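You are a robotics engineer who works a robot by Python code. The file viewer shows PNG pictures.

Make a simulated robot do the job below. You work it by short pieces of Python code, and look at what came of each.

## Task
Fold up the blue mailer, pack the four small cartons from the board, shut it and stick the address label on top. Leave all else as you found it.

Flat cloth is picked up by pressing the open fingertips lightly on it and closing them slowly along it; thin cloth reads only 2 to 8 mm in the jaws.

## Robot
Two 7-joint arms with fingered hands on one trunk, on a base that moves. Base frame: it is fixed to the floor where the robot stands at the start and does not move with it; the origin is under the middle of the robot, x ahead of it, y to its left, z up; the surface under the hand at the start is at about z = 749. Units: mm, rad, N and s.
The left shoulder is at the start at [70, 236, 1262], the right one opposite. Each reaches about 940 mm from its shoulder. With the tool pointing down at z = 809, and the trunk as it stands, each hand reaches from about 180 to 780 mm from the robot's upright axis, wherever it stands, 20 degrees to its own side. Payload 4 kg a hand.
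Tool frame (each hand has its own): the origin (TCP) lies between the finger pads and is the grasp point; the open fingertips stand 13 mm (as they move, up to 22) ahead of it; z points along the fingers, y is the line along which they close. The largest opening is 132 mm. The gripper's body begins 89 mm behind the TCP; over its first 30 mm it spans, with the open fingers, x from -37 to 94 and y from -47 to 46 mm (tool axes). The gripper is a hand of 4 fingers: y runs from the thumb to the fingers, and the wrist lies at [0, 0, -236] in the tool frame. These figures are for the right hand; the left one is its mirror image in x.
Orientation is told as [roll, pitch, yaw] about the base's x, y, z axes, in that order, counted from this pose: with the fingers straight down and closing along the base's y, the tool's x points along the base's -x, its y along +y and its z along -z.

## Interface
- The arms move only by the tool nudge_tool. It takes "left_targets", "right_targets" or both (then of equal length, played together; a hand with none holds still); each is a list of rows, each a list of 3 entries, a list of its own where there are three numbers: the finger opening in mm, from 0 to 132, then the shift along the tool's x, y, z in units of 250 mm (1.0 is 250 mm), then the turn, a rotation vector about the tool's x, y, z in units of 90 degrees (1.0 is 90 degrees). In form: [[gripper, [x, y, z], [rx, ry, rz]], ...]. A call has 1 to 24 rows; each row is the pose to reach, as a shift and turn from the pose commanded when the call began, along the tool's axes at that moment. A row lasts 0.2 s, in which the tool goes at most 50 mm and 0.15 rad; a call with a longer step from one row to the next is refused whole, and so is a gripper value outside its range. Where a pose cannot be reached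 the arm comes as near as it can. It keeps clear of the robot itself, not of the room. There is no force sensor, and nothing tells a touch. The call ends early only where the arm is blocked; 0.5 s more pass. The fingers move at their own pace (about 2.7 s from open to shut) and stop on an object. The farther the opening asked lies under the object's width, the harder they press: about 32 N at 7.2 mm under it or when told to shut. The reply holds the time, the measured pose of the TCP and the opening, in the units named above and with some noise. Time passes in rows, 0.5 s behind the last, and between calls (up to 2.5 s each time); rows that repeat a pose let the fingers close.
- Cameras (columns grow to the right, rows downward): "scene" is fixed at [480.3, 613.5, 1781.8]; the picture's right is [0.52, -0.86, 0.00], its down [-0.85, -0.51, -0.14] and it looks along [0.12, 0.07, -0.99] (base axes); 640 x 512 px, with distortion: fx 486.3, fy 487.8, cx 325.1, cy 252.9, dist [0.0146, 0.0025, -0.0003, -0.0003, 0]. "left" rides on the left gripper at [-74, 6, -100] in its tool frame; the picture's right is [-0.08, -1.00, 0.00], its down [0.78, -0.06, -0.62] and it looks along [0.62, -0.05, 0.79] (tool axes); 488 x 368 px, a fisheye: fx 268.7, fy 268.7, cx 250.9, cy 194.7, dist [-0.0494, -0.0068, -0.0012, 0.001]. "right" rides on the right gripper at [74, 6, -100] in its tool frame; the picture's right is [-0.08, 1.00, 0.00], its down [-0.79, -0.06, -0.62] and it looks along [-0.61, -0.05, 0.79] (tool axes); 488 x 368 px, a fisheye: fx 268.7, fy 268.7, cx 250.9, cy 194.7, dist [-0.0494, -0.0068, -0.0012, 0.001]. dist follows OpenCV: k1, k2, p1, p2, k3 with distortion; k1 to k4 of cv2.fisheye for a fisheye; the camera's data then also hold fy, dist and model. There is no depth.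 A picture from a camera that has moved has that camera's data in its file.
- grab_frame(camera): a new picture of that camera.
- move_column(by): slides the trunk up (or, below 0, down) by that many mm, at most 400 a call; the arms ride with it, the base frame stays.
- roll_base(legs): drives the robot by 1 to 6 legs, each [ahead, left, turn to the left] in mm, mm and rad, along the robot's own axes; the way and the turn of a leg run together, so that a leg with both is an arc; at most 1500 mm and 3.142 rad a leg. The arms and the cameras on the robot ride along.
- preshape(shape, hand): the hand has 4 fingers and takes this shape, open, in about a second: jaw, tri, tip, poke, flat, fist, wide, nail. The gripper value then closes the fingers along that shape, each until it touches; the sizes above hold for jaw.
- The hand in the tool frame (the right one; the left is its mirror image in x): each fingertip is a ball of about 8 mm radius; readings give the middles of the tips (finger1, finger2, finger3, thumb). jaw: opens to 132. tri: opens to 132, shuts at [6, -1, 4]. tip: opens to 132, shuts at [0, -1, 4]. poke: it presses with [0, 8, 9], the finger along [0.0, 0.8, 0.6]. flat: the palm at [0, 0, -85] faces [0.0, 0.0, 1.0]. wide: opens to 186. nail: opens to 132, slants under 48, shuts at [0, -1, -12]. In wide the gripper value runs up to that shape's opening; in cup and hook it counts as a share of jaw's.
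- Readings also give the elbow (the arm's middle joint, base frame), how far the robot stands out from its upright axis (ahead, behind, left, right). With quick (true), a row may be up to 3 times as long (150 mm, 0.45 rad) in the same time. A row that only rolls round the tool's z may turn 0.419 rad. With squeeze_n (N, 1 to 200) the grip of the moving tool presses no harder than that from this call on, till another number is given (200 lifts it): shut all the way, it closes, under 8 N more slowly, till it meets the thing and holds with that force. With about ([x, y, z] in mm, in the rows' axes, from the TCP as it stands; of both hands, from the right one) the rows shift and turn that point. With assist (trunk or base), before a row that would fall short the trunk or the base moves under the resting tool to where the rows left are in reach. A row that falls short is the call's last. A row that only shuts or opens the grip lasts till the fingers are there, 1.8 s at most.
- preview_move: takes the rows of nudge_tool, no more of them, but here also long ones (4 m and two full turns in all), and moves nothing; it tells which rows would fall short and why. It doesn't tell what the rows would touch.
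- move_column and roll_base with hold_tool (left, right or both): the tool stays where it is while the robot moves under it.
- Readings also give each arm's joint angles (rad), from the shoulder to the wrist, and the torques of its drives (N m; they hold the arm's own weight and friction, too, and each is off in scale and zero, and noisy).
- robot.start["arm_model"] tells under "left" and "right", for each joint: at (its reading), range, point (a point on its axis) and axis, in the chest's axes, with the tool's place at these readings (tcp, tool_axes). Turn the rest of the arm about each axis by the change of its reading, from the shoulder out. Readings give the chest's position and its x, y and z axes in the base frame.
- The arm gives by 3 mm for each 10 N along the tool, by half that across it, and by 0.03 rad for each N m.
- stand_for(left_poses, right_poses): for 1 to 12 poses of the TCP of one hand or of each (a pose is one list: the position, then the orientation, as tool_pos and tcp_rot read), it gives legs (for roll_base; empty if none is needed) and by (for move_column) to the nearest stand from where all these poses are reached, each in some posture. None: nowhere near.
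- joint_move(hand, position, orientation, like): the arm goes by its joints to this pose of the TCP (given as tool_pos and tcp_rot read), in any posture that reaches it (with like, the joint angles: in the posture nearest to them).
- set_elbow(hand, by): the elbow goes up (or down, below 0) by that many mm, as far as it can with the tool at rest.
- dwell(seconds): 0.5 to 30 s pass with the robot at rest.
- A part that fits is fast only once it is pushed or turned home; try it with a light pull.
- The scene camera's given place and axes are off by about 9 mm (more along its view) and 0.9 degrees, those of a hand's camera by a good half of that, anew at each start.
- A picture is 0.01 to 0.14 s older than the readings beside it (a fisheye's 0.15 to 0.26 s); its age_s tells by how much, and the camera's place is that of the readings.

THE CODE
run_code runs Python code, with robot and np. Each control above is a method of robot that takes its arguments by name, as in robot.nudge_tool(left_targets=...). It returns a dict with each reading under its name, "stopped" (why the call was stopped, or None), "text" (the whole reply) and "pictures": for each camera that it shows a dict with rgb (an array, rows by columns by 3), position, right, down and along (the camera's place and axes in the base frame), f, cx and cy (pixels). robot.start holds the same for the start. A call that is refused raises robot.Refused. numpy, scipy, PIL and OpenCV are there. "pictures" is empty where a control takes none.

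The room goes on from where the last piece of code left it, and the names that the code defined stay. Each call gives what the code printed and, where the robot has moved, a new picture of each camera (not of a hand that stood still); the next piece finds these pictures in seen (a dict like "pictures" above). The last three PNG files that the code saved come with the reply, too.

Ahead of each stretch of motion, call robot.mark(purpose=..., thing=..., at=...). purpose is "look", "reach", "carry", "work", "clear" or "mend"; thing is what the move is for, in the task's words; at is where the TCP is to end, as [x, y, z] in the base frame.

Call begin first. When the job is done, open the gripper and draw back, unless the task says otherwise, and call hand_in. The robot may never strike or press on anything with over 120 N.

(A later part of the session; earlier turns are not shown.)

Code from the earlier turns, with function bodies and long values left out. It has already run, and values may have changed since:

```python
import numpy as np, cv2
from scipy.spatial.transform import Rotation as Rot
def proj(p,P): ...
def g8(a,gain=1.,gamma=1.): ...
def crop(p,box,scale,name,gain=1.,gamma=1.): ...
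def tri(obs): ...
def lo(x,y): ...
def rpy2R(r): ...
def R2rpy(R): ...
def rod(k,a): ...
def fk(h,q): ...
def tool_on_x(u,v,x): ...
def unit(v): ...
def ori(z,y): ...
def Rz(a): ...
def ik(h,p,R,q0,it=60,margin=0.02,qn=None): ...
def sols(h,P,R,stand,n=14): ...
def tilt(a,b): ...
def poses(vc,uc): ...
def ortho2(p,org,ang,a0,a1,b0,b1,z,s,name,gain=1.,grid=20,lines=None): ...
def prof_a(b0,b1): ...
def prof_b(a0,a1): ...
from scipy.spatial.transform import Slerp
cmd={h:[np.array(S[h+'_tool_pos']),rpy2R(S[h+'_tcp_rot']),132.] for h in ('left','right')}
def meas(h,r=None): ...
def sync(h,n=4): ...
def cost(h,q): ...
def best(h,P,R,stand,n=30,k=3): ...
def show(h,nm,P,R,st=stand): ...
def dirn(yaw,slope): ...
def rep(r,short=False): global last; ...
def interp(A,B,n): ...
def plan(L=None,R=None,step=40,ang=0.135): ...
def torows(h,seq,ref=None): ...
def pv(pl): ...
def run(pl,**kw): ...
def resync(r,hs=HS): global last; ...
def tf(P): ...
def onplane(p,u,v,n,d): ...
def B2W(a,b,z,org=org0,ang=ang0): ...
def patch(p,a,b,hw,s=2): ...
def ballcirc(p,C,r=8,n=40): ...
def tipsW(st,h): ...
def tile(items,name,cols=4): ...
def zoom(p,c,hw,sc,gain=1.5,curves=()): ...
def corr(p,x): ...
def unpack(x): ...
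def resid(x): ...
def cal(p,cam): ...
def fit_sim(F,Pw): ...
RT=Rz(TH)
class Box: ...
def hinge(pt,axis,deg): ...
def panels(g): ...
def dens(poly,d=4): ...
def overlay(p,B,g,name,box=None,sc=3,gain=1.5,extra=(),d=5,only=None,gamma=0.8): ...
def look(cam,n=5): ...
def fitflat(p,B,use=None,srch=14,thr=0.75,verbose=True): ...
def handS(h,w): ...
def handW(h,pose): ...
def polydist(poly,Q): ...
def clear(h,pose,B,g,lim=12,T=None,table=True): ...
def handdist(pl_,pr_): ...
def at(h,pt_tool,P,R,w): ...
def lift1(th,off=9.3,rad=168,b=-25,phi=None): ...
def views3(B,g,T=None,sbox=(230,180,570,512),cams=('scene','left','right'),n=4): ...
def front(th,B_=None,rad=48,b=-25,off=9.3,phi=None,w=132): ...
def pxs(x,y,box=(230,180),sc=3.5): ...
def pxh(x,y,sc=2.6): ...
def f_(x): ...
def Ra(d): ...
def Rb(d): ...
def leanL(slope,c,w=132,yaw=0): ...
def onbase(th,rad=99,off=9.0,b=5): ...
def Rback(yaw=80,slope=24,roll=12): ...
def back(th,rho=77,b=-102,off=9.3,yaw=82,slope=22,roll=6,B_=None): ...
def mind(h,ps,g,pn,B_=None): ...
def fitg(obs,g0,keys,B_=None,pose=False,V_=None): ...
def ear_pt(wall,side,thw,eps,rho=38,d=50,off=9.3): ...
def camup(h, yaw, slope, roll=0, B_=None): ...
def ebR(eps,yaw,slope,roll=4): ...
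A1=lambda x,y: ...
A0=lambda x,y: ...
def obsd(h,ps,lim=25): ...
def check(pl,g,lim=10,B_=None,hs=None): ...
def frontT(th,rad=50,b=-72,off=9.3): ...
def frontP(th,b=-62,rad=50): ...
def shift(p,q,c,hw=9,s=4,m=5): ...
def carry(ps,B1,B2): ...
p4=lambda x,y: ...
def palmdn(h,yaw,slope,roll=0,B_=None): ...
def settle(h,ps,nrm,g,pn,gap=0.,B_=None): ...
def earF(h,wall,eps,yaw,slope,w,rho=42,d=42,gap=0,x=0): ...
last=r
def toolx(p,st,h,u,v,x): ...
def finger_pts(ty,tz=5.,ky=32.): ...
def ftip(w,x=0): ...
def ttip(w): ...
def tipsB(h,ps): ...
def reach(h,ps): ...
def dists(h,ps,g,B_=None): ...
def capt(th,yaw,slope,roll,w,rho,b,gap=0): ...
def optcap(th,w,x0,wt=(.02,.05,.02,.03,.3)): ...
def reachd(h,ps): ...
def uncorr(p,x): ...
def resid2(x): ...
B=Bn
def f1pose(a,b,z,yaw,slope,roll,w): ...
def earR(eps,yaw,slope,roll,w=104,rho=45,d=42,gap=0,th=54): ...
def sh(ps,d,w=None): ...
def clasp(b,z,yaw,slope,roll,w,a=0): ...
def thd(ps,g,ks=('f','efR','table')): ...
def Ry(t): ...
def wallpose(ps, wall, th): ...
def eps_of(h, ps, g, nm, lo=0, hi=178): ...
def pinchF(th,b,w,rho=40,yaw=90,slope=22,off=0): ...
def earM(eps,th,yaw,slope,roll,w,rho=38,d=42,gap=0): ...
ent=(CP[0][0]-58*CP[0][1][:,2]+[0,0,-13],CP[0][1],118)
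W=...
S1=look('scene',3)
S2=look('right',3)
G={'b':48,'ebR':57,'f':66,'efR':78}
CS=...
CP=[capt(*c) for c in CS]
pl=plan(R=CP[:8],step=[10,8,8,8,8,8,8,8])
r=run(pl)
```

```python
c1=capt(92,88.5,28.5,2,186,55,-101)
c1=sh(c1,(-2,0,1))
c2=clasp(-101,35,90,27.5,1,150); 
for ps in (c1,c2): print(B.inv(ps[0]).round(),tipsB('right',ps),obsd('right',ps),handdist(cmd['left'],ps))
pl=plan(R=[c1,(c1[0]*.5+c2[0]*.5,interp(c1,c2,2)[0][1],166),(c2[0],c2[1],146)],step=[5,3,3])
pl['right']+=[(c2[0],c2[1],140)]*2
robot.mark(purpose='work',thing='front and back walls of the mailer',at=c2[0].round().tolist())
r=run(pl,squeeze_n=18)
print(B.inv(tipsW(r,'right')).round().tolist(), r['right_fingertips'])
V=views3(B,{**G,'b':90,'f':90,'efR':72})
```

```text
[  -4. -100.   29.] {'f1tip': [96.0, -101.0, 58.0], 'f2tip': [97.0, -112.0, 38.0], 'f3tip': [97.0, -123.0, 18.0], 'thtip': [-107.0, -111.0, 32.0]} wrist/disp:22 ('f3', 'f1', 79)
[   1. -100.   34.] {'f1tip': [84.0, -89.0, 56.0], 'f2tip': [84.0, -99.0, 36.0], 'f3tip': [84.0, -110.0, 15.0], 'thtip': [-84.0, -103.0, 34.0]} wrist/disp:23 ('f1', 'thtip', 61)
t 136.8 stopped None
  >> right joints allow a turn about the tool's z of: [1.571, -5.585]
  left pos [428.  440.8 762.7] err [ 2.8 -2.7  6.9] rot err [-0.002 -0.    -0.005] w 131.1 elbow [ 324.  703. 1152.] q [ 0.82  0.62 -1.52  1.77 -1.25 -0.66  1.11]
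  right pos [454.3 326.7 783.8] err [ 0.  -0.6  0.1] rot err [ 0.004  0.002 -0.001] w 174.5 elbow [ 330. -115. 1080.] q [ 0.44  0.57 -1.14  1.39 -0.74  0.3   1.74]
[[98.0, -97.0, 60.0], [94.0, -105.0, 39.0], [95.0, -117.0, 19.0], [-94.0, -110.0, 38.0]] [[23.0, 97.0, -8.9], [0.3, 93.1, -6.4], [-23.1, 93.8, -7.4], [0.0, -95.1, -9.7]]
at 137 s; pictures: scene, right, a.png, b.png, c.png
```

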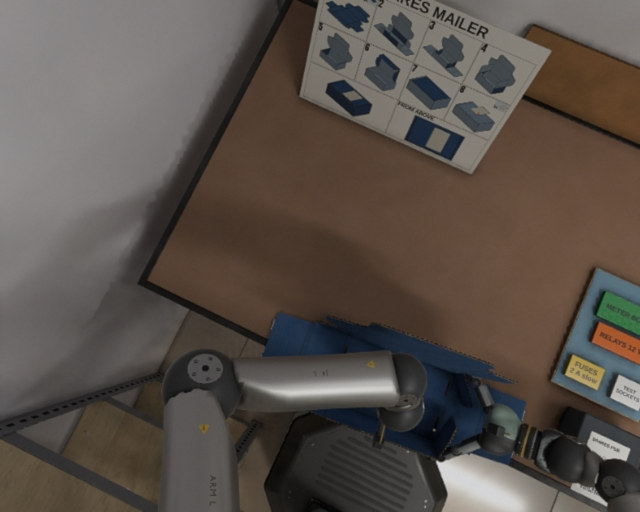

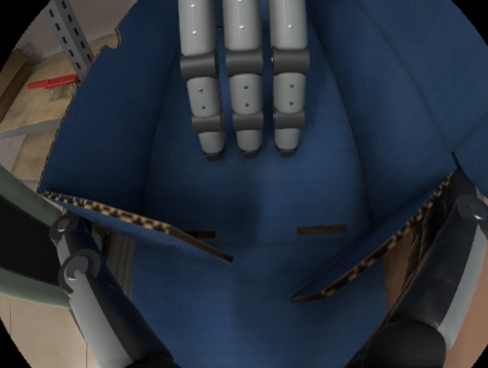

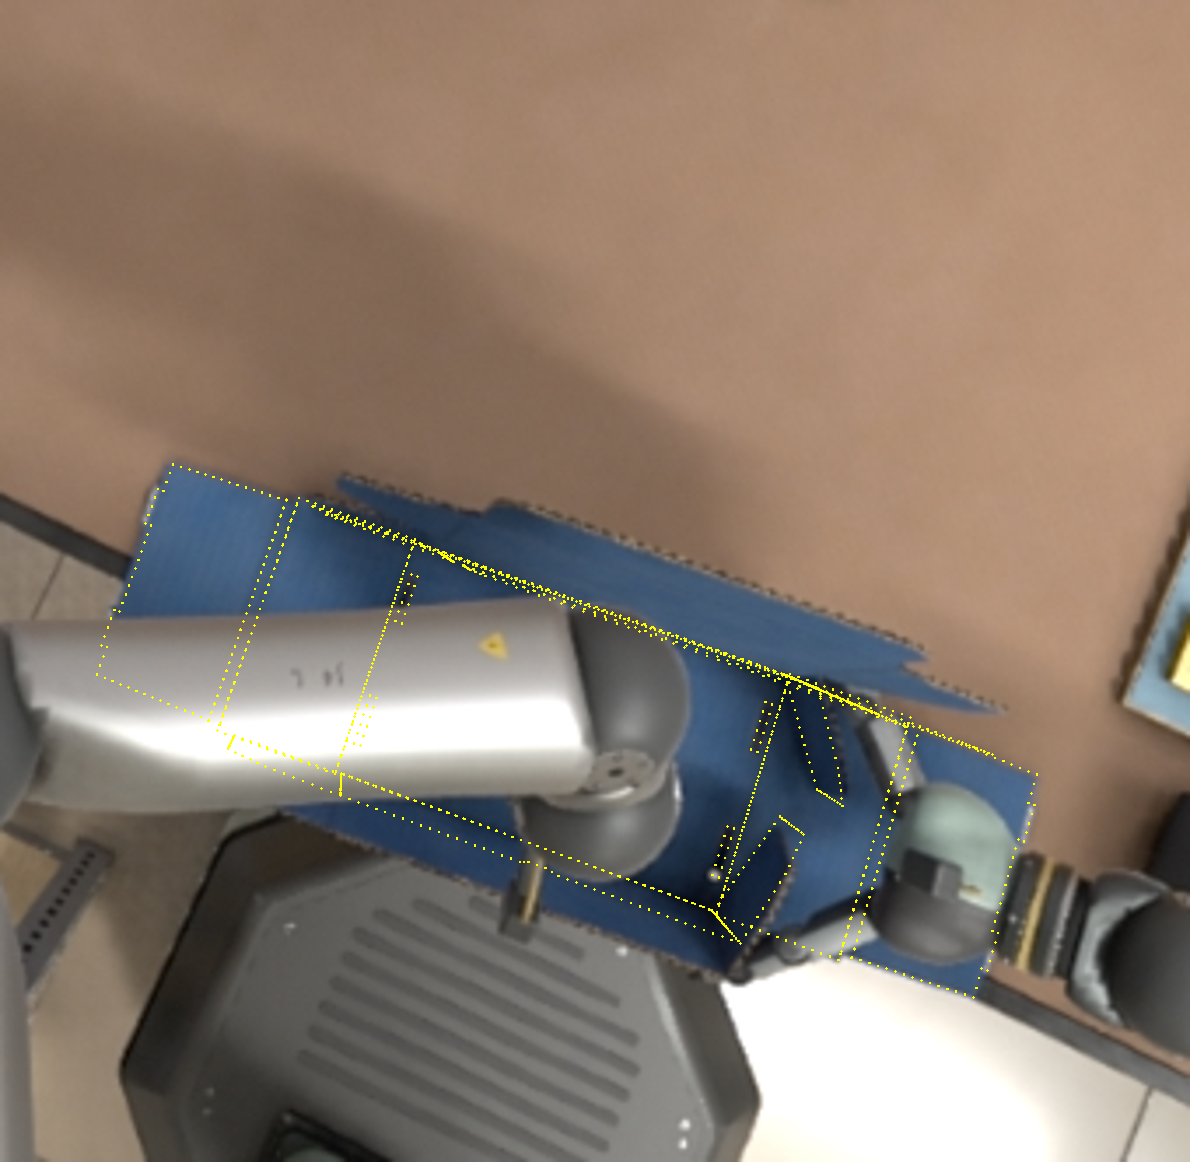

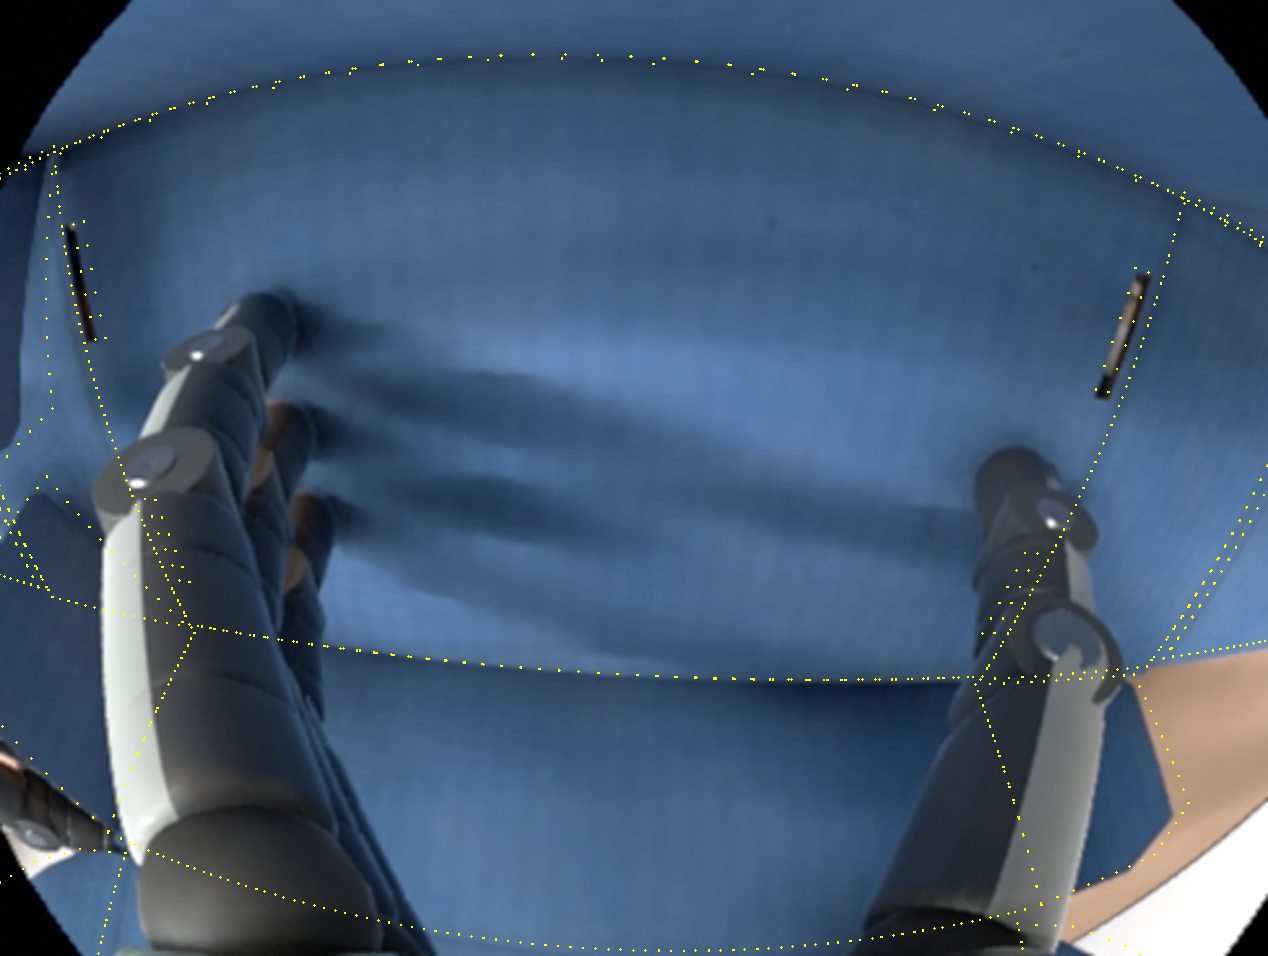

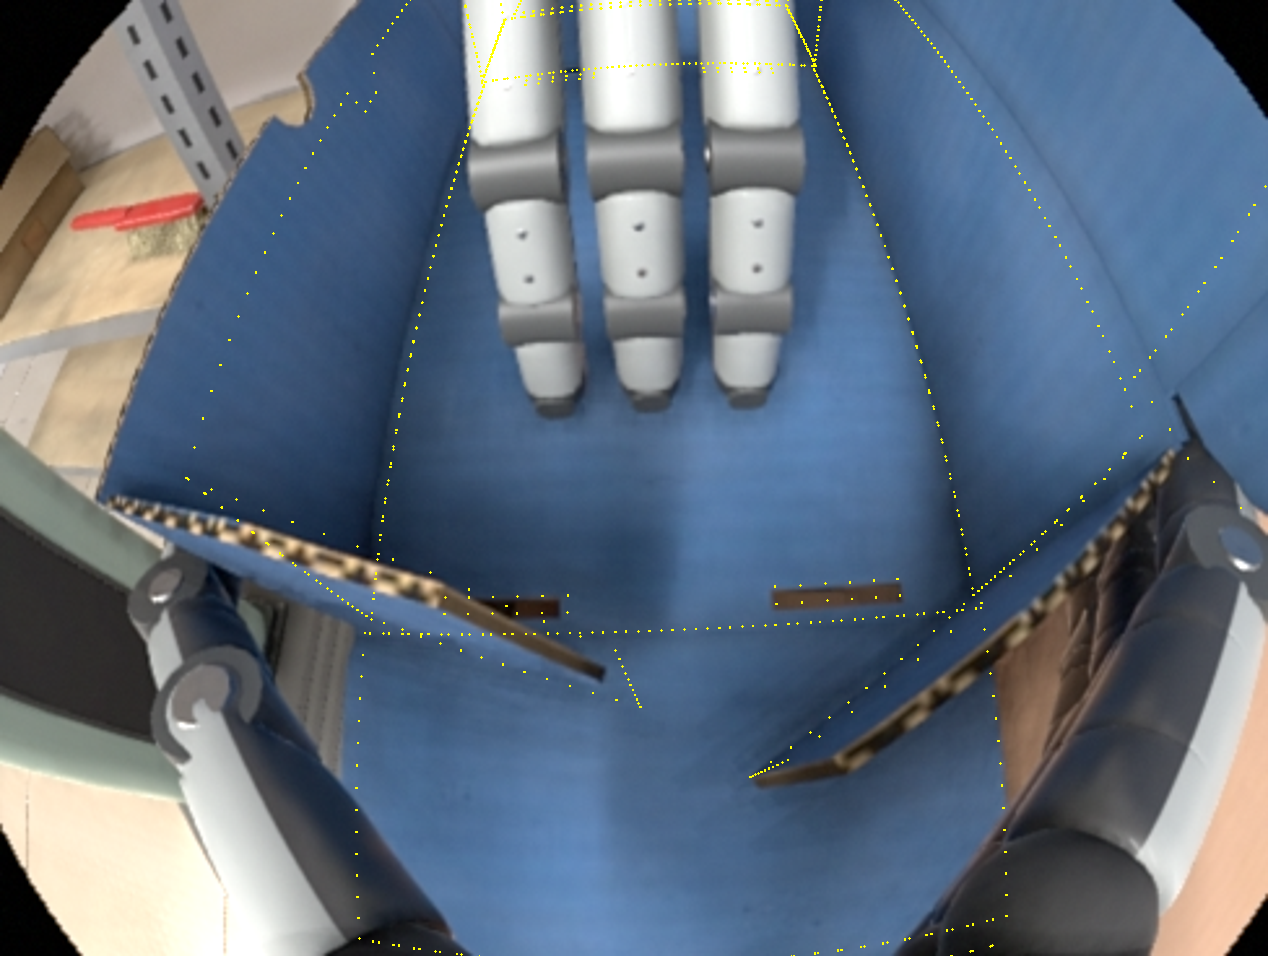

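```python
r=robot.dwell(seconds=0.8); rep(r)
print(B.inv(tipsW(r,'right')).round().tolist(), r['right_fingertips'], r['right_joint torques'])
```

```text
t 137.6 stopped None
  left pos [427.9 441.1 763. ] err [ 2.7 -2.4  7.2] rot err [-0.002 -0.001 -0.003] w 131.9 elbow [ 324.  703. 1152.] q [ 0.82  0.62 -1.52  1.77 -1.25 -0.66  1.11]
  right pos [454.3 326.7 783.9] err [ 0.  -0.6  0.2] rot err [ 0.004  0.002 -0.001] w 172.6 elbow [ 330. -115. 1080.] q [ 0.44  0.57 -1.14  1.39 -0.74  0.3   1.74]
[[96.0, -97.0, 61.0], [93.0, -106.0, 39.0], [94.0, -117.0, 18.0], [-93.0, -110.0, 37.0]] [[23.5, 95.8, -9.1], [-0.4, 92.2, -6.9], [-23.5, 92.7, -7.0], [-0.4, -93.8, -9.4]] [11.21, 0.75, 4.66, 8.96, 0.8, 1.36, 0.13]
at 138 s; pictures: scene
```

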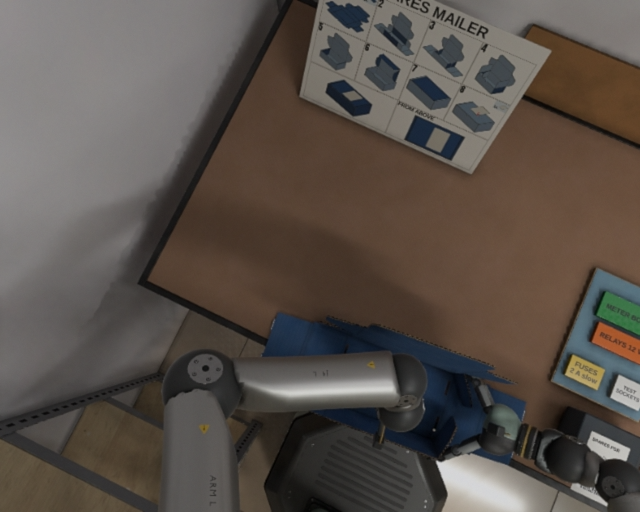

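```python
r=run({'right':[(c2[0],c2[1],130)]*1},squeeze_n=30)
print(B.inv(tipsW(r,'right')).round().tolist(), r['right_fingertips'], r['right_joint torques'])
```

```text
t 138.2 stopped None
  >> right joints allow a turn about the tool's z of: [1.571, -5.585]
  left pos [427.9 441.2 762.8] err [ 2.7 -2.3  7. ] rot err [-0.004 -0.004 -0.004] w 131.8 elbow [ 324.  701. 1150.] q [ 0.82  0.63 -1.52  1.77 -1.25 -0.66  1.11]
  right pos [454.3 326.7 784. ] err [ 0.  -0.6  0.3] rot err [ 0.004  0.002 -0.001] w 172.7 elbow [ 330. -115. 1080.] q [ 0.44  0.57 -1.14  1.39 -0.74  0.3   1.74]
[[96.0, -96.0, 60.0], [93.0, -106.0, 39.0], [93.0, -115.0, 18.0], [-93.0, -109.0, 37.0]] [[23.1, 95.6, -8.0], [-0.4, 92.2, -6.9], [-22.8, 91.8, -5.9], [-0.4, -93.9, -9.3]] [12.1, 2.19, 4.39, 8.71, 0.65, 1.31, 0.14]
at 138 s; pictures: scene
```

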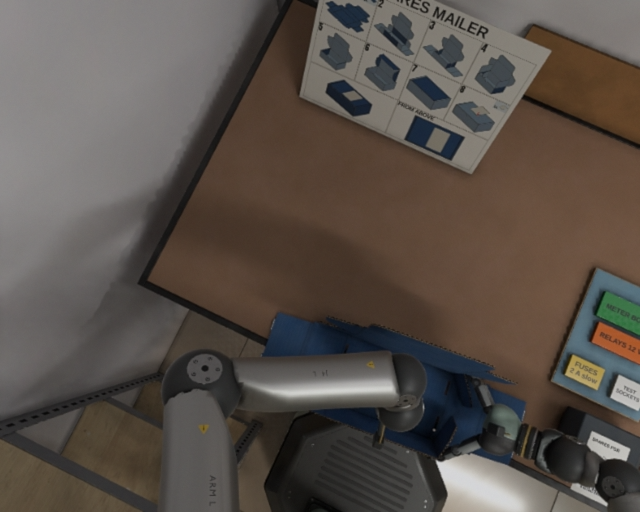

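```python
r=robot.dwell(seconds=1.5); rep(r)
print(B.inv(tipsW(r,'right')).round().tolist(), r['right_fingertips'], r['right_joint torques'])
print(r['text'])
```

```text
t 139.7 stopped None
  left pos [427.9 441.  762.8] err [ 2.7 -2.5  7. ] rot err [-0.003 -0.002 -0.004] w 131.9 elbow [ 324.  701. 1150.] q [ 0.82  0.63 -1.52  1.77 -1.25 -0.66  1.11]
  right pos [454.4 326.6 784. ] err [ 0.1 -0.7  0.3] rot err [ 0.004  0.002 -0.001] w 172.3 elbow [ 331. -116. 1082.] q [ 0.44  0.57 -1.14  1.39 -0.74  0.3   1.74]
[[95.0, -96.0, 60.0], [93.0, -106.0, 39.0], [93.0, -116.0, 18.0], [-93.0, -110.0, 37.0]] [[22.8, 94.4, -7.7], [-0.4, 92.2, -6.9], [-22.8, 91.8, -5.9], [-0.4, -93.9, -9.3]] [11.14, 1.08, 3.83, 8.43, 0.71, 1.3, 0.16]
time_s: 139.7
left_tool_pos: [427.9, 441.0, 762.8]
left_tcp_rot: [0.003, 0.001, -2.947]
left_width: 131.9
left_shape: jaw
left_fingertips: [[-23.7, 73.8, 5.3], [0.1, 74.5, 5.1], [23.2, 73.6, 5.9], [0.4, -75.5, 3.6]]
left_joint angles: [0.824, 0.627, -1.52, 1.772, -1.251, -0.656, 1.112]
left_joint torques: [10.65, 2.41, 2.01, 0.48, 0.35, -0.14, 0.01]
left_elbow: [324.0, 700.8, 1150.3]
right_tool_pos: [454.4, 326.6, 784.0]
right_tcp_rot: [0.031, 1.095, -1.338]
right_width: 172.3
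right_shape: wide
right_fingertips: [[22.8, 94.4, -7.7], [-0.4, 92.2, -6.9], [-22.8, 91.8, -5.9], [-0.4, -93.9, -9.3]]
right_joint angles: [0.442, 0.574, -1.136, 1.391, -0.745, 0.298, 1.744]
right_joint torques: [11.14, 1.08, 3.83, 8.43, 0.71, 1.3, 0.16]
right_elbow: [331.4, -115.7, 1082.0]
trunk travel left (down, up): [-832.0, 108.0]
robot x, y, heading: [74.9, 265.5, 0.103]
stands out: [485.0, 288.0, 481.0, 484.0]
chest position: [78.8, 261.0, 1354.2]
chest axes: [[0.995, 0.1001, -0.0014], [-0.1001, 0.995, 0.0008], [0.0015, -0.0007, 1.0]]
at 140 s; pictures: scene
```

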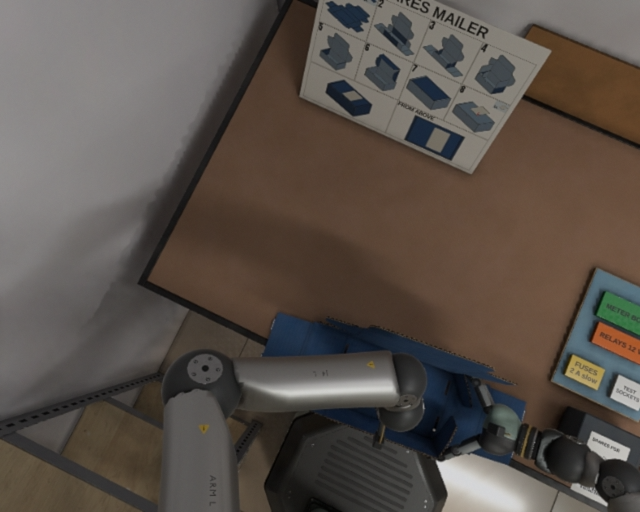

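```python
r=run({'right':[(c2[0],c2[1],176.5)]})
print(r['right_fingertips'])
r=run({'right':[(c2[0],c2[1],120)]*3},squeeze_n=200)
print(B.inv(tipsW(r,'right')).round().tolist(), r['right_fingertips'], r['right_joint torques'])
```

```text
t 141.0 stopped None
  >> right joints allow a turn about the tool's z of: [1.571, -5.585]
  left pos [428.  441.  762.5] err [ 2.8 -2.5  6.7] rot err [-0.002 -0.004 -0.004] w 130.8 elbow [ 324.  701. 1150.] q [ 0.82  0.63 -1.52  1.77 -1.25 -0.66  1.11]
  right pos [455.5 326.4 783.2] err [ 1.2 -0.9 -0.5] rot err [ 0.004  0.002 -0.004] w 177.8 elbow [ 331. -116. 1081.] q [ 0.44  0.57 -1.13  1.39 -0.74  0.3   1.74]
[[23.0, 96.2, -9.0], [0.5, 95.4, -8.7], [-23.5, 93.7, -6.7], [0.1, -95.7, -10.9]]
t 142.1 stopped None
  >> right joints allow a turn about the tool's z of: [1.571, -5.585]
  left pos [428.  441.1 762.9] err [ 2.8 -2.4  7.1] rot err [-0.007 -0.    -0.004] w 132.2 elbow [ 324.  701. 1150.] q [ 0.82  0.63 -1.52  1.77 -1.25 -0.65  1.11]
  right pos [454.8 326.2 784.2] err [ 0.5 -1.1  0.5] rot err [ 0.004  0.    -0.002] w 167.8 elbow [ 329. -117. 1081.] q [ 0.44  0.57 -1.13  1.4  -0.74  0.29  1.74]
[[97.0, -98.0, 61.0], [87.0, -102.0, 37.0], [82.0, -109.0, 15.0], [-97.0, -113.0, 39.0]] [[23.0, 96.2, -9.0], [0.1, 85.9, -1.9], [-22.4, 79.9, 1.8], [-0.4, -98.2, -12.8]] [10.6, 1.14, 3.01, 8.42, -0.17, 1.43, 0.15]
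at 142 s; pictures: scene, right
```

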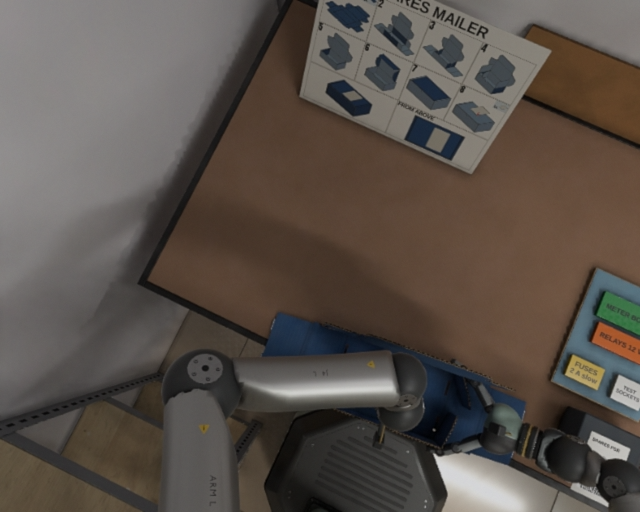

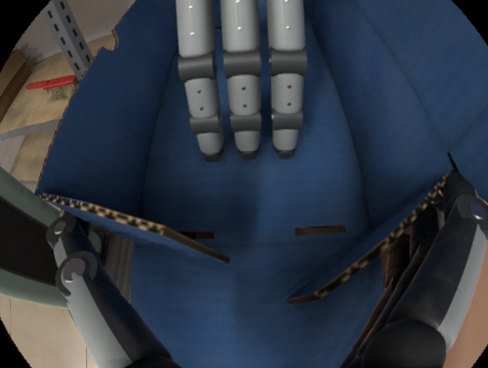

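```python
r=robot.dwell(seconds=1.0); rep(r)
print(B.inv(tipsW(r,'right')).round().tolist(), r['right_fingertips'], r['right_joint torques'])
V=views3(B,{**G,'b':90,'f':76,'efR':72})
```

```text
t 143.5 stopped None
  left pos [427.9 441.2 762.7] err [ 2.7 -2.3  6.9] rot err [-0.005 -0.004 -0.005] w 131.1 elbow [ 325.  702. 1149.] q [ 0.82  0.63 -1.52  1.78 -1.25 -0.66  1.11]
  right pos [456.8 323.2 785.3] err [ 2.5 -4.1  1.6] rot err [ 0.005 -0.004 -0.001] w 132.2 elbow [ 331. -116. 1082.] q [ 0.45  0.58 -1.13  1.39 -0.75  0.3   1.74]
[[80.0, -92.0, 58.0], [76.0, -101.0, 35.0], [76.0, -110.0, 14.0], [-81.0, -106.0, 35.0]] [[23.4, 78.3, 0.8], [-0.7, 73.6, 3.8], [-23.8, 73.0, 5.0], [0.3, -83.7, -1.8]] [6.98, -0.26, 1.52, 9.82, -0.84, 1.13, 0.31]
at 144 s; pictures: scene, right, a.png, b.png, c.png
```

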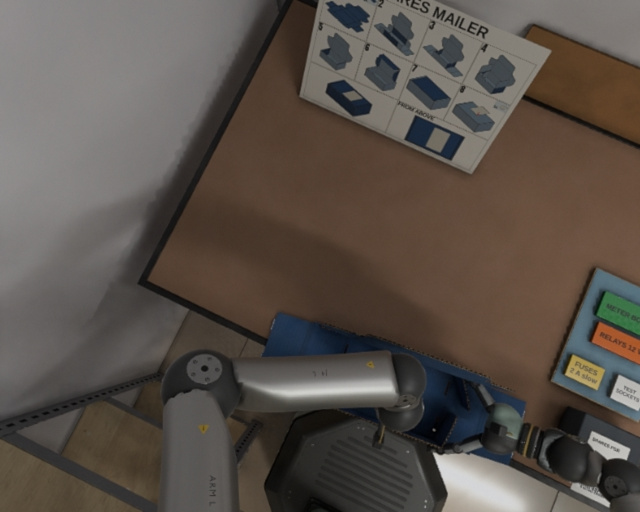

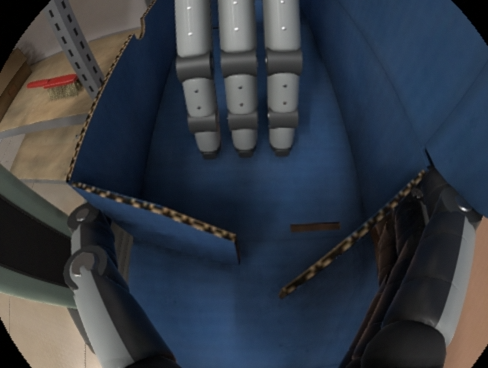

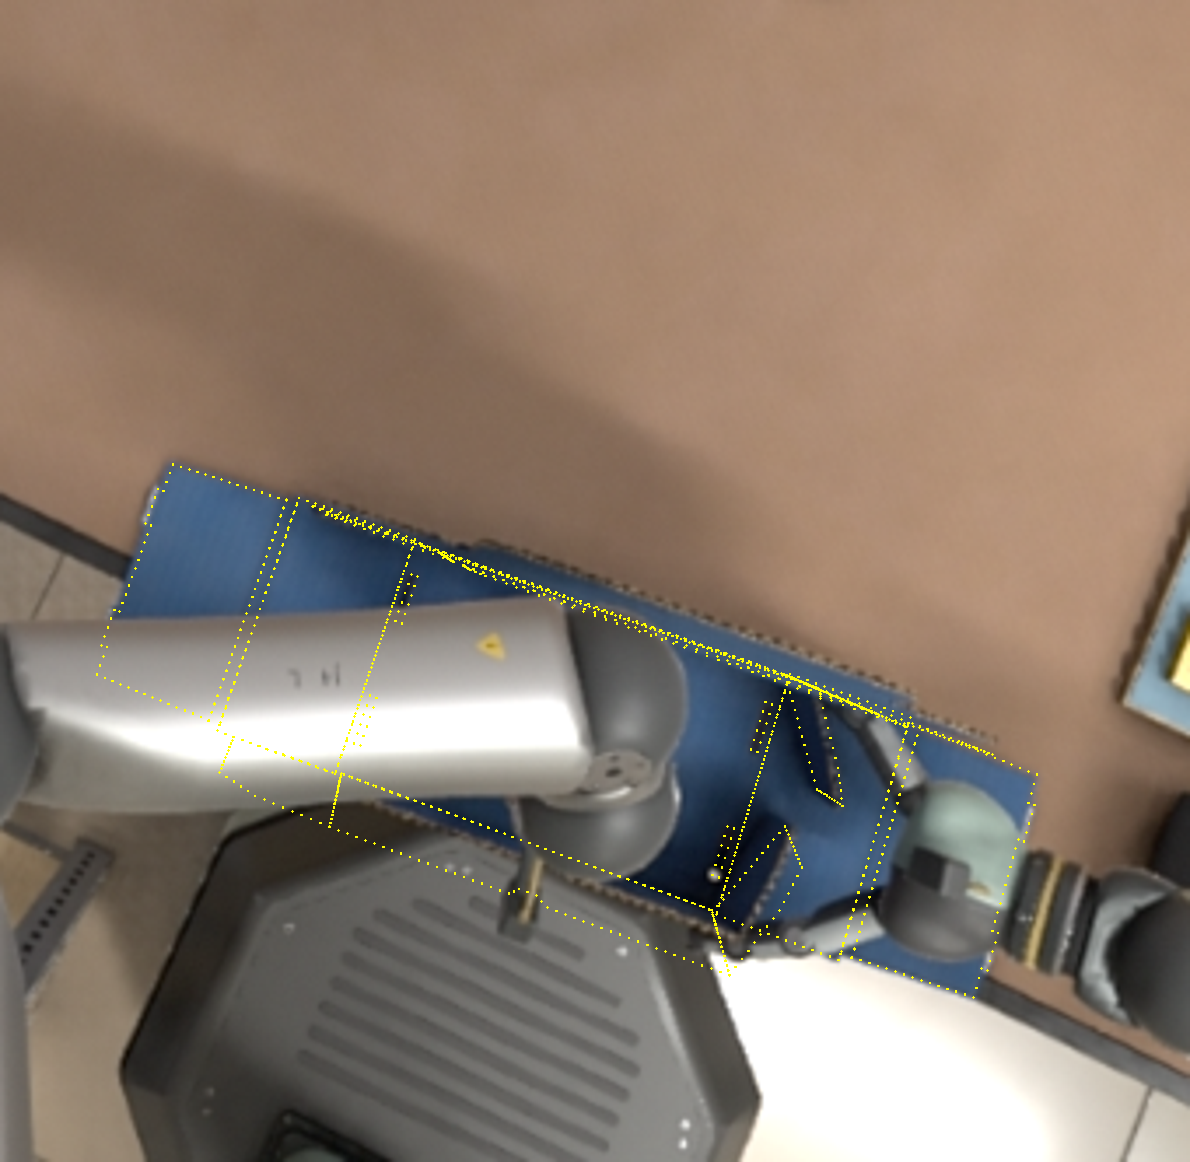

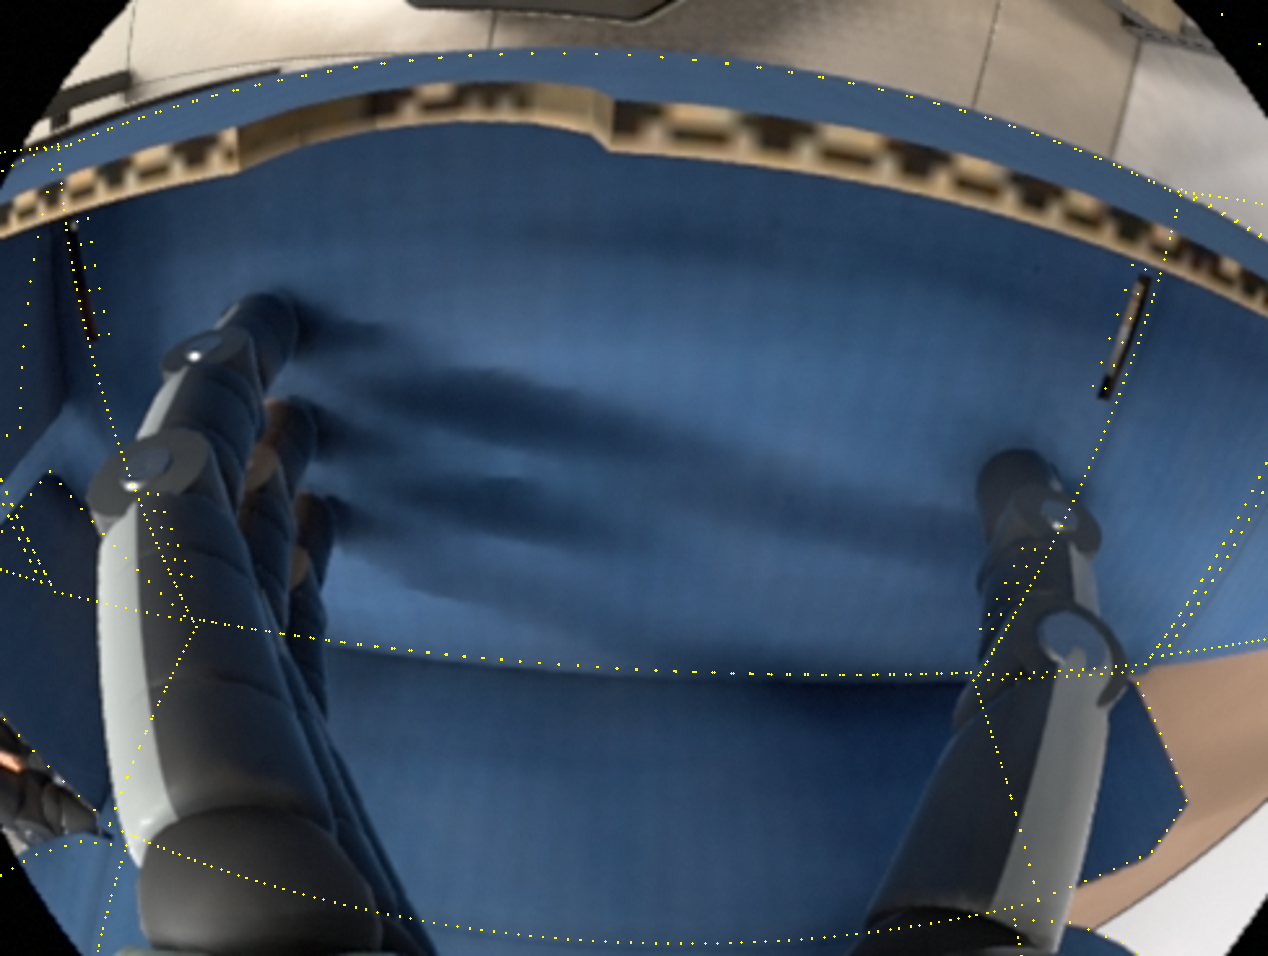

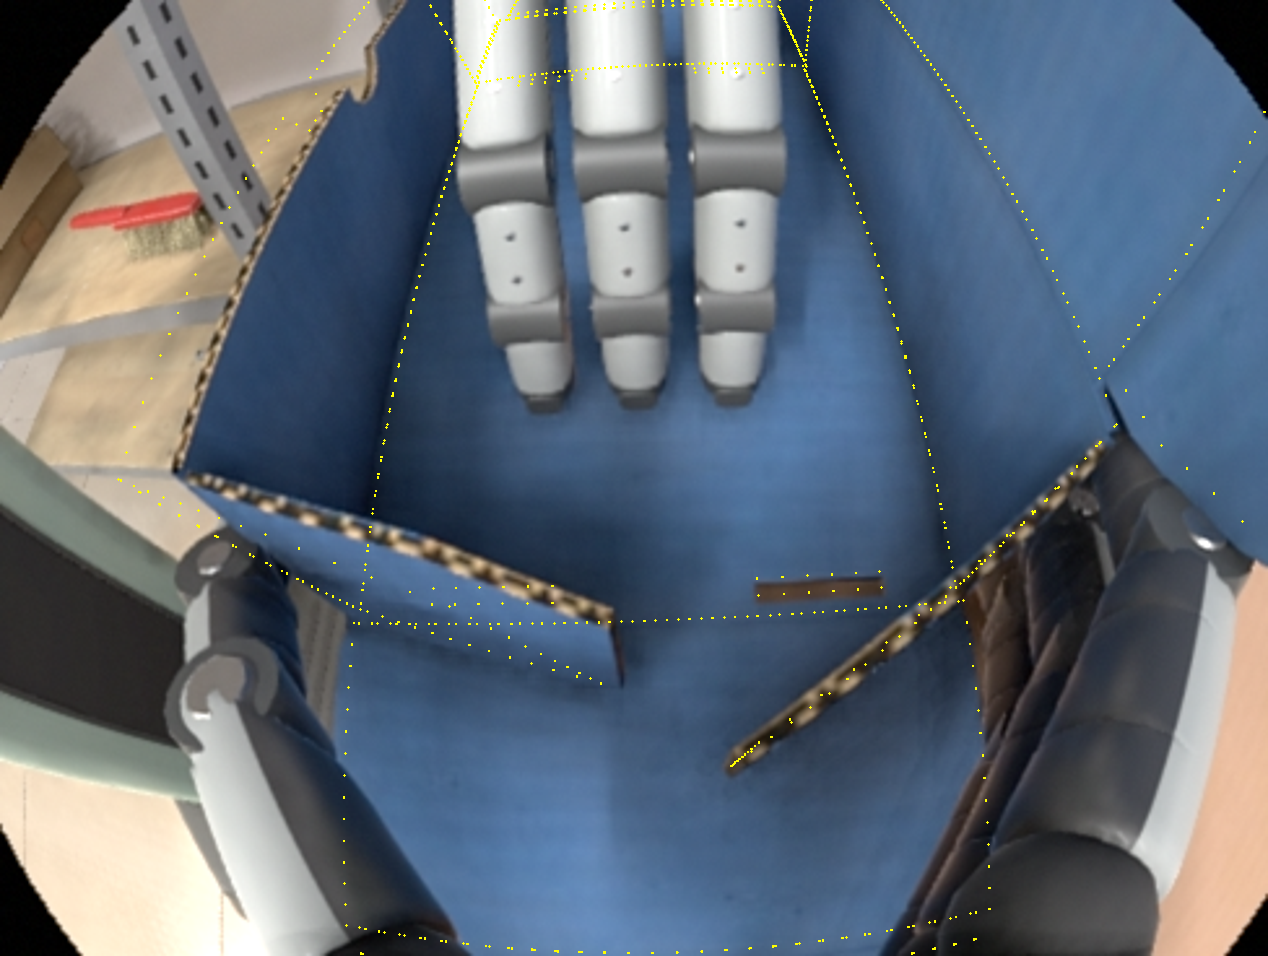

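```python
g=fitg([('right','f',7,pxh(180,473)),('right','b',3,pxh(1112,437)),('right','efR',2,pxh(611,612)),('right','efR',1,pxh(622,686)),('right','ebR',1,pxh(733,768))],{'b':90,'f':92,'efR':72,'ebR':57},['f','b','efR','ebR'])
G={'b':90,'f':92,'efR':72,'ebR':57}
def mid(h,P,R,w): return at(h,(np.array(ftip(w))+np.array(ttip(w)))/2,B.p(*P),R,w)
def eps2(h,ps,g,nm,pre,lo=0,hi=179):
    n,C,r_=handW(h,ps); Q=B.inv(C); m=np.char.startswith(np.array(n),pre)
    for e in np.arange(hi,lo,-1.):
        d=polydist(panels({**g,nm:e})[nm],Q[m])-r_[m]-1.3
        if d.min()<0: return int(e),str(np.array(n)[m][d.argmin()])
for w in (55,62,70,78):
  for b in (92,85,78,70):
    ps=mid('left',(0,b,34),camup('left',90,18,0),w); n,D=dists('left',ps,G)
    print(w,b,eps2('left',ps,G,'ebL','f'),eps2('left',ps,G,'efL','th'),'wall',D['b'].min().round(1),D['f'].min().round(1),'wing',D['wL'].min().round(1),'base',D['base'].min().round(1),D['oL'].min().round(1),reach('left',ps)[:2] if w==62 else '')
```

```text
{'b': 90.7, 'f': 91.1, 'efR': 74.8, 'ebR': 56.5} res [ 2.  -3.   0.1 -4.8 -1.9  0.8  2.2 -1.4 -0.2  0.1]
55 92 (142, 'f1tip') (137, 'thtip') wall 10.4 13.7 wing 13.1 base 1.4 5.8 
55 85 (147, 'f1tip') (143, 'thtip') wall 9.0 11.5 wing 10.8 base 1.4 7.6 
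55 78 (153, 'f1') (148, 'thtip') wall 7.6 9.3 wing 9.7 base 1.4 9.5 
55 70 (159, 'f1') (152, 'thtip') wall 6.7 6.9 wing 8.6 base 1.4 11.7 
62 92 (146, 'f1tip') (141, 'thtip') wall 8.5 11.2 wing 12.0 base 1.4 5.8 (615, 0.0)
62 85 (151, 'f1') (147, 'thtip') wall 7.5 9.5 wing 9.7 base 1.4 7.6 (612, 0.0)
62 78 (158, 'f1') (151, 'thtip') wall 6.4 7.8 wing 8.5 base 1.4 9.5 (609, 0.0)
62 70 (162, 'f1') (155, 'thtip') wall 5.3 5.7 wing 7.3 base 1.4 11.7 (606, 0.0)
70 92 (151, 'f1tip') (146, 'thtip') wall 6.2 8.8 wing 10.6 base 1.4 5.9 
70 85 (158, 'f1') (152, 'thtip') wall 5.4 7.5 wing 8.5 base 1.4 7.6 
70 78 (163, 'f1') (156, 'thtip') wall 4.5 6.3 wing 7.2 base 1.4 9.6 
70 70 (167, 'f1') (160, 'thtip') wall 3.7 4.7 wing 5.9 base 1.4 11.8 
78 92 (156, 'f1tip') (152, 'thtip') wall 4.3 6.7 wing 9.8 base 1.4 5.9 
78 85 (164, 'f1') (157, 'thtip') wall 3.9 5.8 wing 8.0 base 1.4 7.6 
78 78 (168, 'f1') (161, 'thtip') wall 3.4 4.9 wing 6.6 base 1.4 9.6 
78 70 (171, 'f1') (164, 'thtip') wall 3.0 4.0 wing 5.3 base 1.4 11.8
at 144 s; pictures: none, as the robot has not moved
```

```python
G={'b':90.7,'f':91.1,'efR':75,'ebR':57}
R0=cmd['left'][1]; RA=camup('left',103,23,0)
sl=Slerp([0,1],Rot.from_matrix([R0,RA]))
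print(np.degrees(Rot.from_matrix(RA@R0.T).magnitude()))
LW=[(B.p(-4,30,95),R0,132),(B.p(-12,110,135),sl(0.25).as_matrix(),132),(B.p(-5,205,105),sl(0.7).as_matrix(),132),mid('left',(14,222,48),RA,132)]
LE=[mid('left',(16,184,39),camup('left',103,22,0),132),mid('left',(-14,183,38),camup('left',103,21,0),132),mid('left',(-16,162,37),camup('left',90,20,0),132)]
pl=plan(L=LW,step=[35,45,45,40]); print(len(pl['left']))
check(pl,G,lim=14); pv(pl)
for ps in LW[-1:]+LE: print(tipsB('left',ps),clear('left',ps,B,G,lim=12),reach('left',ps))
```

```text
98.5020617966428
17
5 L: palm/t:13 
6 L: palm/t:10 
7 L: f3/wL:11 f3/l:11 palm/wL:14 
8 L: f3/wL:5 f3/l:7 palm/wL:9 
9 L: f3/wL:-1 palm/wL:7 f3/l:8 f3tip/wL:10 
10 L: f3/wL:-6 f3tip/wL:5 f2/wL:9 
11 L: f3/wL:-4 f3tip/wL:0 f2/wL:5 f2tip/wL:14 
12 L: f2/wL:6 f2tip/wL:8 f1/wL:12 f3tip/wL:13 
13 L: f1/wL:6 f1tip/wL:7 f3tip/ebL:10 f2tip/wL:12 
14 L: f3tip/ebL:4 f3/ebL:10 f1tip/wL:11 f2tip/ebL:12 
15 L: f2tip/ebL:7 f2/ebL:12 
16 L: f1tip/ebL:13 
17 rows; every row is in reach
left fingertips at the last pose, as now bent (base frame): [[479.0, 633.0, 817.0], [480.0, 642.0, 796.0], [480.0, 652.0, 775.0], [330.0, 649.0, 797.0]]
{'f1tip': [85.0, 195.0, 69.0], 'f2tip': [87.0, 204.0, 48.0], 'f3tip': [89.0, 213.0, 26.0], 'thtip': [-59.0, 240.0, 48.0]}  (683, 0.0001, array([ 0.83,  0.75, -1.94,  0.55, -1.1 ,  1.51,  1.04]))
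{'f1tip': [87.0, 158.0, 60.0], 'f2tip': [89.0, 166.0, 39.0], 'f3tip': [91.0, 175.0, 17.0], 'thtip': [-57.0, 202.0, 39.0]} f1/ebL:7 f1tip/ebL:7 f2/ebL:8 f2tip/ebL:9 f3tip/table:9 f3/ebL:10 f3tip/ebL:11 (675, 0.0, array([ 0.79,  0.71, -1.81,  0.55, -1.18,  1.41,  1.01]))
{'f1tip': [57.0, 157.0, 59.0], 'f2tip': [59.0, 165.0, 38.0], 'f3tip': [61.0, 173.0, 16.0], 'thtip': [-87.0, 201.0, 38.0]} f3/ebL:0 f3tip/ebL:1 f2/ebL:1 f2tip/ebL:2 f1/ebL:3 f1tip/ebL:4 f3tip/oL:6 (663, 0.0002, array([ 0.71,  0.8 , -1.64,  0.69, -1.22,  1.28,  0.98]))
{'f1tip': [59.0, 153.0, 58.0], 'f2tip': [59.0, 161.0, 37.0], 'f3tip': [59.0, 169.0, 15.0], 'thtip': [-91.0, 163.0, 37.0]} f1tip/ebL:2 f2tip/ebL:2 f3tip/ebL:3 f1/ebL:3 f2/ebL:3 f3/ebL:3 f3tip/oL:4 (629, 0.0, array([ 0.3 ,  1.01, -1.1 ,  1.12, -0.8 ,  1.02,  1.47]))
at 144 s; pictures: scene
```

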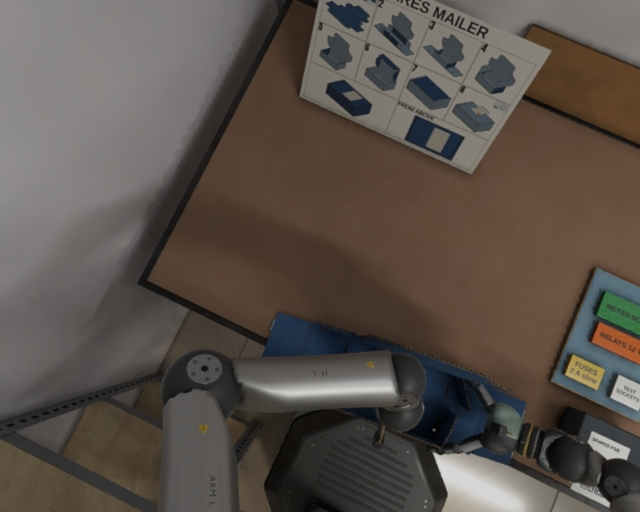

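```python
RA=camup('left',102,25,0); sl=Slerp([0,1],Rot.from_matrix([R0,RA]))
LW=[(B.p(-8,32,92),R0,132),(B.p(-32,110,130),sl(0.22).as_matrix(),132),(B.p(-42,200,105),sl(0.65).as_matrix(),132),mid('left',(-8,230,60),sl(0.93).as_matrix(),132),mid('left',(17,218,44),RA,132)]
pl=plan(L=LW,step=[35,45,45,40,30]); print(len(pl['left']))
check(pl,G,lim=16)
print(robot.preview_move(left_targets=torows('left',pl['left']))['text'])
print(robot.start['arm_model']['left'])
```

```text
18
14 L: f3tip/ebL:16 
16 L: f1tip/ebL:11 f2tip/ebL:14 
17 L: f1tip/ebL:12 f3tip/table:15 f1/ebL:16 
every row is in reach
left fingertips at the last pose, as now bent (base frame): [[483.0, 631.0, 813.0], [483.0, 640.0, 792.0], [484.0, 650.0, 771.0], [334.0, 644.0, 793.0]]
{'at': [0.88907, 1.49662, -1.06622, 2.2335, -1.45944, -0.14696, -2.42513], 'range': [[-1.15192, 2.96706], [-0.40143, 2.56563], [-2.56563, 2.56563], [0.03491, 2.51327], [-1.46608, 1.46608], [-2.00713, 2.00713], [-3.00197, 3.00197]], 'point': [[66.2, 159.6, 0.8], [66.2, 232.8, 1.0], [72.2, 336.8, -3.6], [117.0, 577.2, -19.8], [344.6, 414.5, -54.5], [337.5, 406.1, -132.2], [337.8, 406.3, -187.2]], 'axis': [[0.0, -1.0, -0.0021], [0.6277, -0.0016, 0.7784], [-0.0576, -0.9974, 0.0444], [-0.1742, -0.0337, -0.9841], [-0.6502, -0.7466, 0.1407], [-0.7543, 0.6566, -0.002], [-0.0052, -0.0031, 1.0]], 'slides': [False, False, False, False, False, False, False], 'tcp': [338.7, 406.8, -368.6], 'tool_axes': [[-1.0, -0.0002, -0.0052], [-0.0002, 1.0, 0.0031], [0.0052, 0.0031, -1.0]]}
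at 144 s; pictures: scene
```

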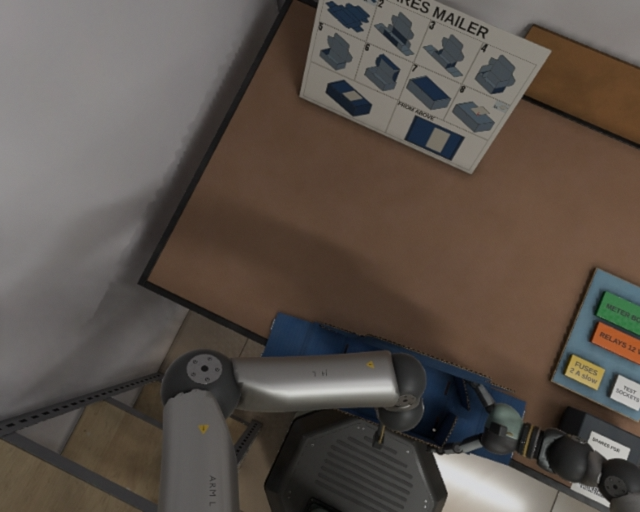

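```python
def skel(h,q,st=None):
    st=st or last; M=robot.start['arm_model'][h]; P=np.array(M['point'],float); A=np.array(M['axis'],float); dq=np.array(q)-np.array(M['at'])
    Rr=np.eye(3); t=np.zeros(3); out=[]
    for i in range(7):
        p=Rr@P[i]+t; a=Rr@A[i]; out.append(p); Ri=Rot.from_rotvec(unit(a)*dq[i]).as_matrix(); Rr=Ri@Rr; t=Ri@(t-p)+p
    out.append(Rr@np.array(M['tcp'])+t)
    return np.array(st['chest position'])+np.array(out)@np.array(st['chest axes'])
def track(h,poses,q=None,dz=0):
    C=np.array(last['chest axes']).T; c=np.array(last['chest position'])+[0,0,dz]; q=np.array(last[h+'_joint angles']) if q is None else q; out=[]
    for ps in poses:
        q,e=ik(h,C.T@(ps[0]-c),C.T@ps[1],q,it=60); out.append((q.copy(),e,(skel(h,q)+[0,0,dz])@RT))
    return out
print((skel('left',last['left_joint angles'])@RT).round()[3:], RT.T@np.array(last['left_elbow']))
for q,e,S in track('left',pl['left']+LE)[::3]: print(q.round(2),round(e,4),S[3:6].round().tolist())
```

```text
[[ 385.  668. 1154.]
 [ 503.  428. 1066.]
 [ 463.  402. 1003.]
 [ 463.  401.  948.]
 [ 464.  401.  767.]] [ 386.94410338  669.69984385 1149.        ]
[ 0.84  0.65 -1.51  1.83 -1.3  -0.64  1.16] 0.0 [[386.0, 675.0, 1162.0], [503.0, 430.0, 1084.0], [462.0, 407.0, 1021.0]]
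[ 0.93  0.83 -1.44  2.04 -1.4  -0.45  1.31] 0.0001 [[372.0, 723.0, 1205.0], [497.0, 475.0, 1157.0], [462.0, 456.0, 1089.0]]
[ 0.85  1.14 -1.33  2.02 -1.24 -0.08  1.23] 0.0001 [[299.0, 790.0, 1248.0], [489.0, 599.0, 1168.0], [470.0, 572.0, 1097.0]]
[ 0.75  1.25 -1.31  1.8  -1.13  0.27  1.16] 0.0 [[264.0, 807.0, 1261.0], [487.0, 692.0, 1131.0], [474.0, 669.0, 1057.0]]
[ 0.68  1.21 -1.33  1.46 -1.11  0.63  1.12] 0.0001 [[263.0, 802.0, 1245.0], [486.0, 770.0, 1076.0], [471.0, 756.0, 1000.0]]
[ 0.75  0.96 -1.54  0.85 -1.25  1.07  0.96] 0.0001 [[318.0, 754.0, 1193.0], [508.0, 818.0, 995.0], [472.0, 819.0, 926.0]]
[ 0.79  0.73 -1.79  0.59 -1.15  1.39  1.05] 0.0001 [[358.0, 698.0, 1156.0], [531.0, 773.0, 946.0], [494.0, 790.0, 878.0]]
at 144 s; pictures: none, as the robot has not moved
```

```python
robot.mark(purpose='reach',thing='left ears of the mailer',at=LW[-1][0].round().tolist())
r=run(pl)
print(B.inv(tipsW(r,'right')).round().tolist(), B.inv(tipsW(r,'left')).round().tolist())
V=views3(B,G)
```

```text
t 147.6 stopped None
  >> left joints allow a turn about the tool's z of: [6.283, -2.269]
  left pos [409.4 645.3 794.4] err [ 1.1 -0.3 -0.6] rot err [-0.027 -2.67  -1.242] w 132.0 elbow [ 260.  776. 1187.] q [ 0.81  0.93 -1.77  0.85 -0.87  1.27  1.33]
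  right pos [456.  330.2 789.4] err [1.7 2.9 5.7] rot err [-0.519  2.56  -1.335] w 126.4 elbow [ 331. -114. 1080.] q [ 0.45  0.57 -1.13  1.4  -0.75  0.3   1.74]
[[-57.0, -108.0, 4.0], [-62.0, -99.0, 24.0], [-66.0, -90.0, 45.0], [91.0, -92.0, 61.0]] [[-56.0, 235.0, 36.0], [-53.0, 225.0, 56.0], [-51.0, 214.0, 76.0], [94.0, 208.0, 30.0]]
at 148 s; pictures: scene, right, left, a.png, b.png, c.png
```

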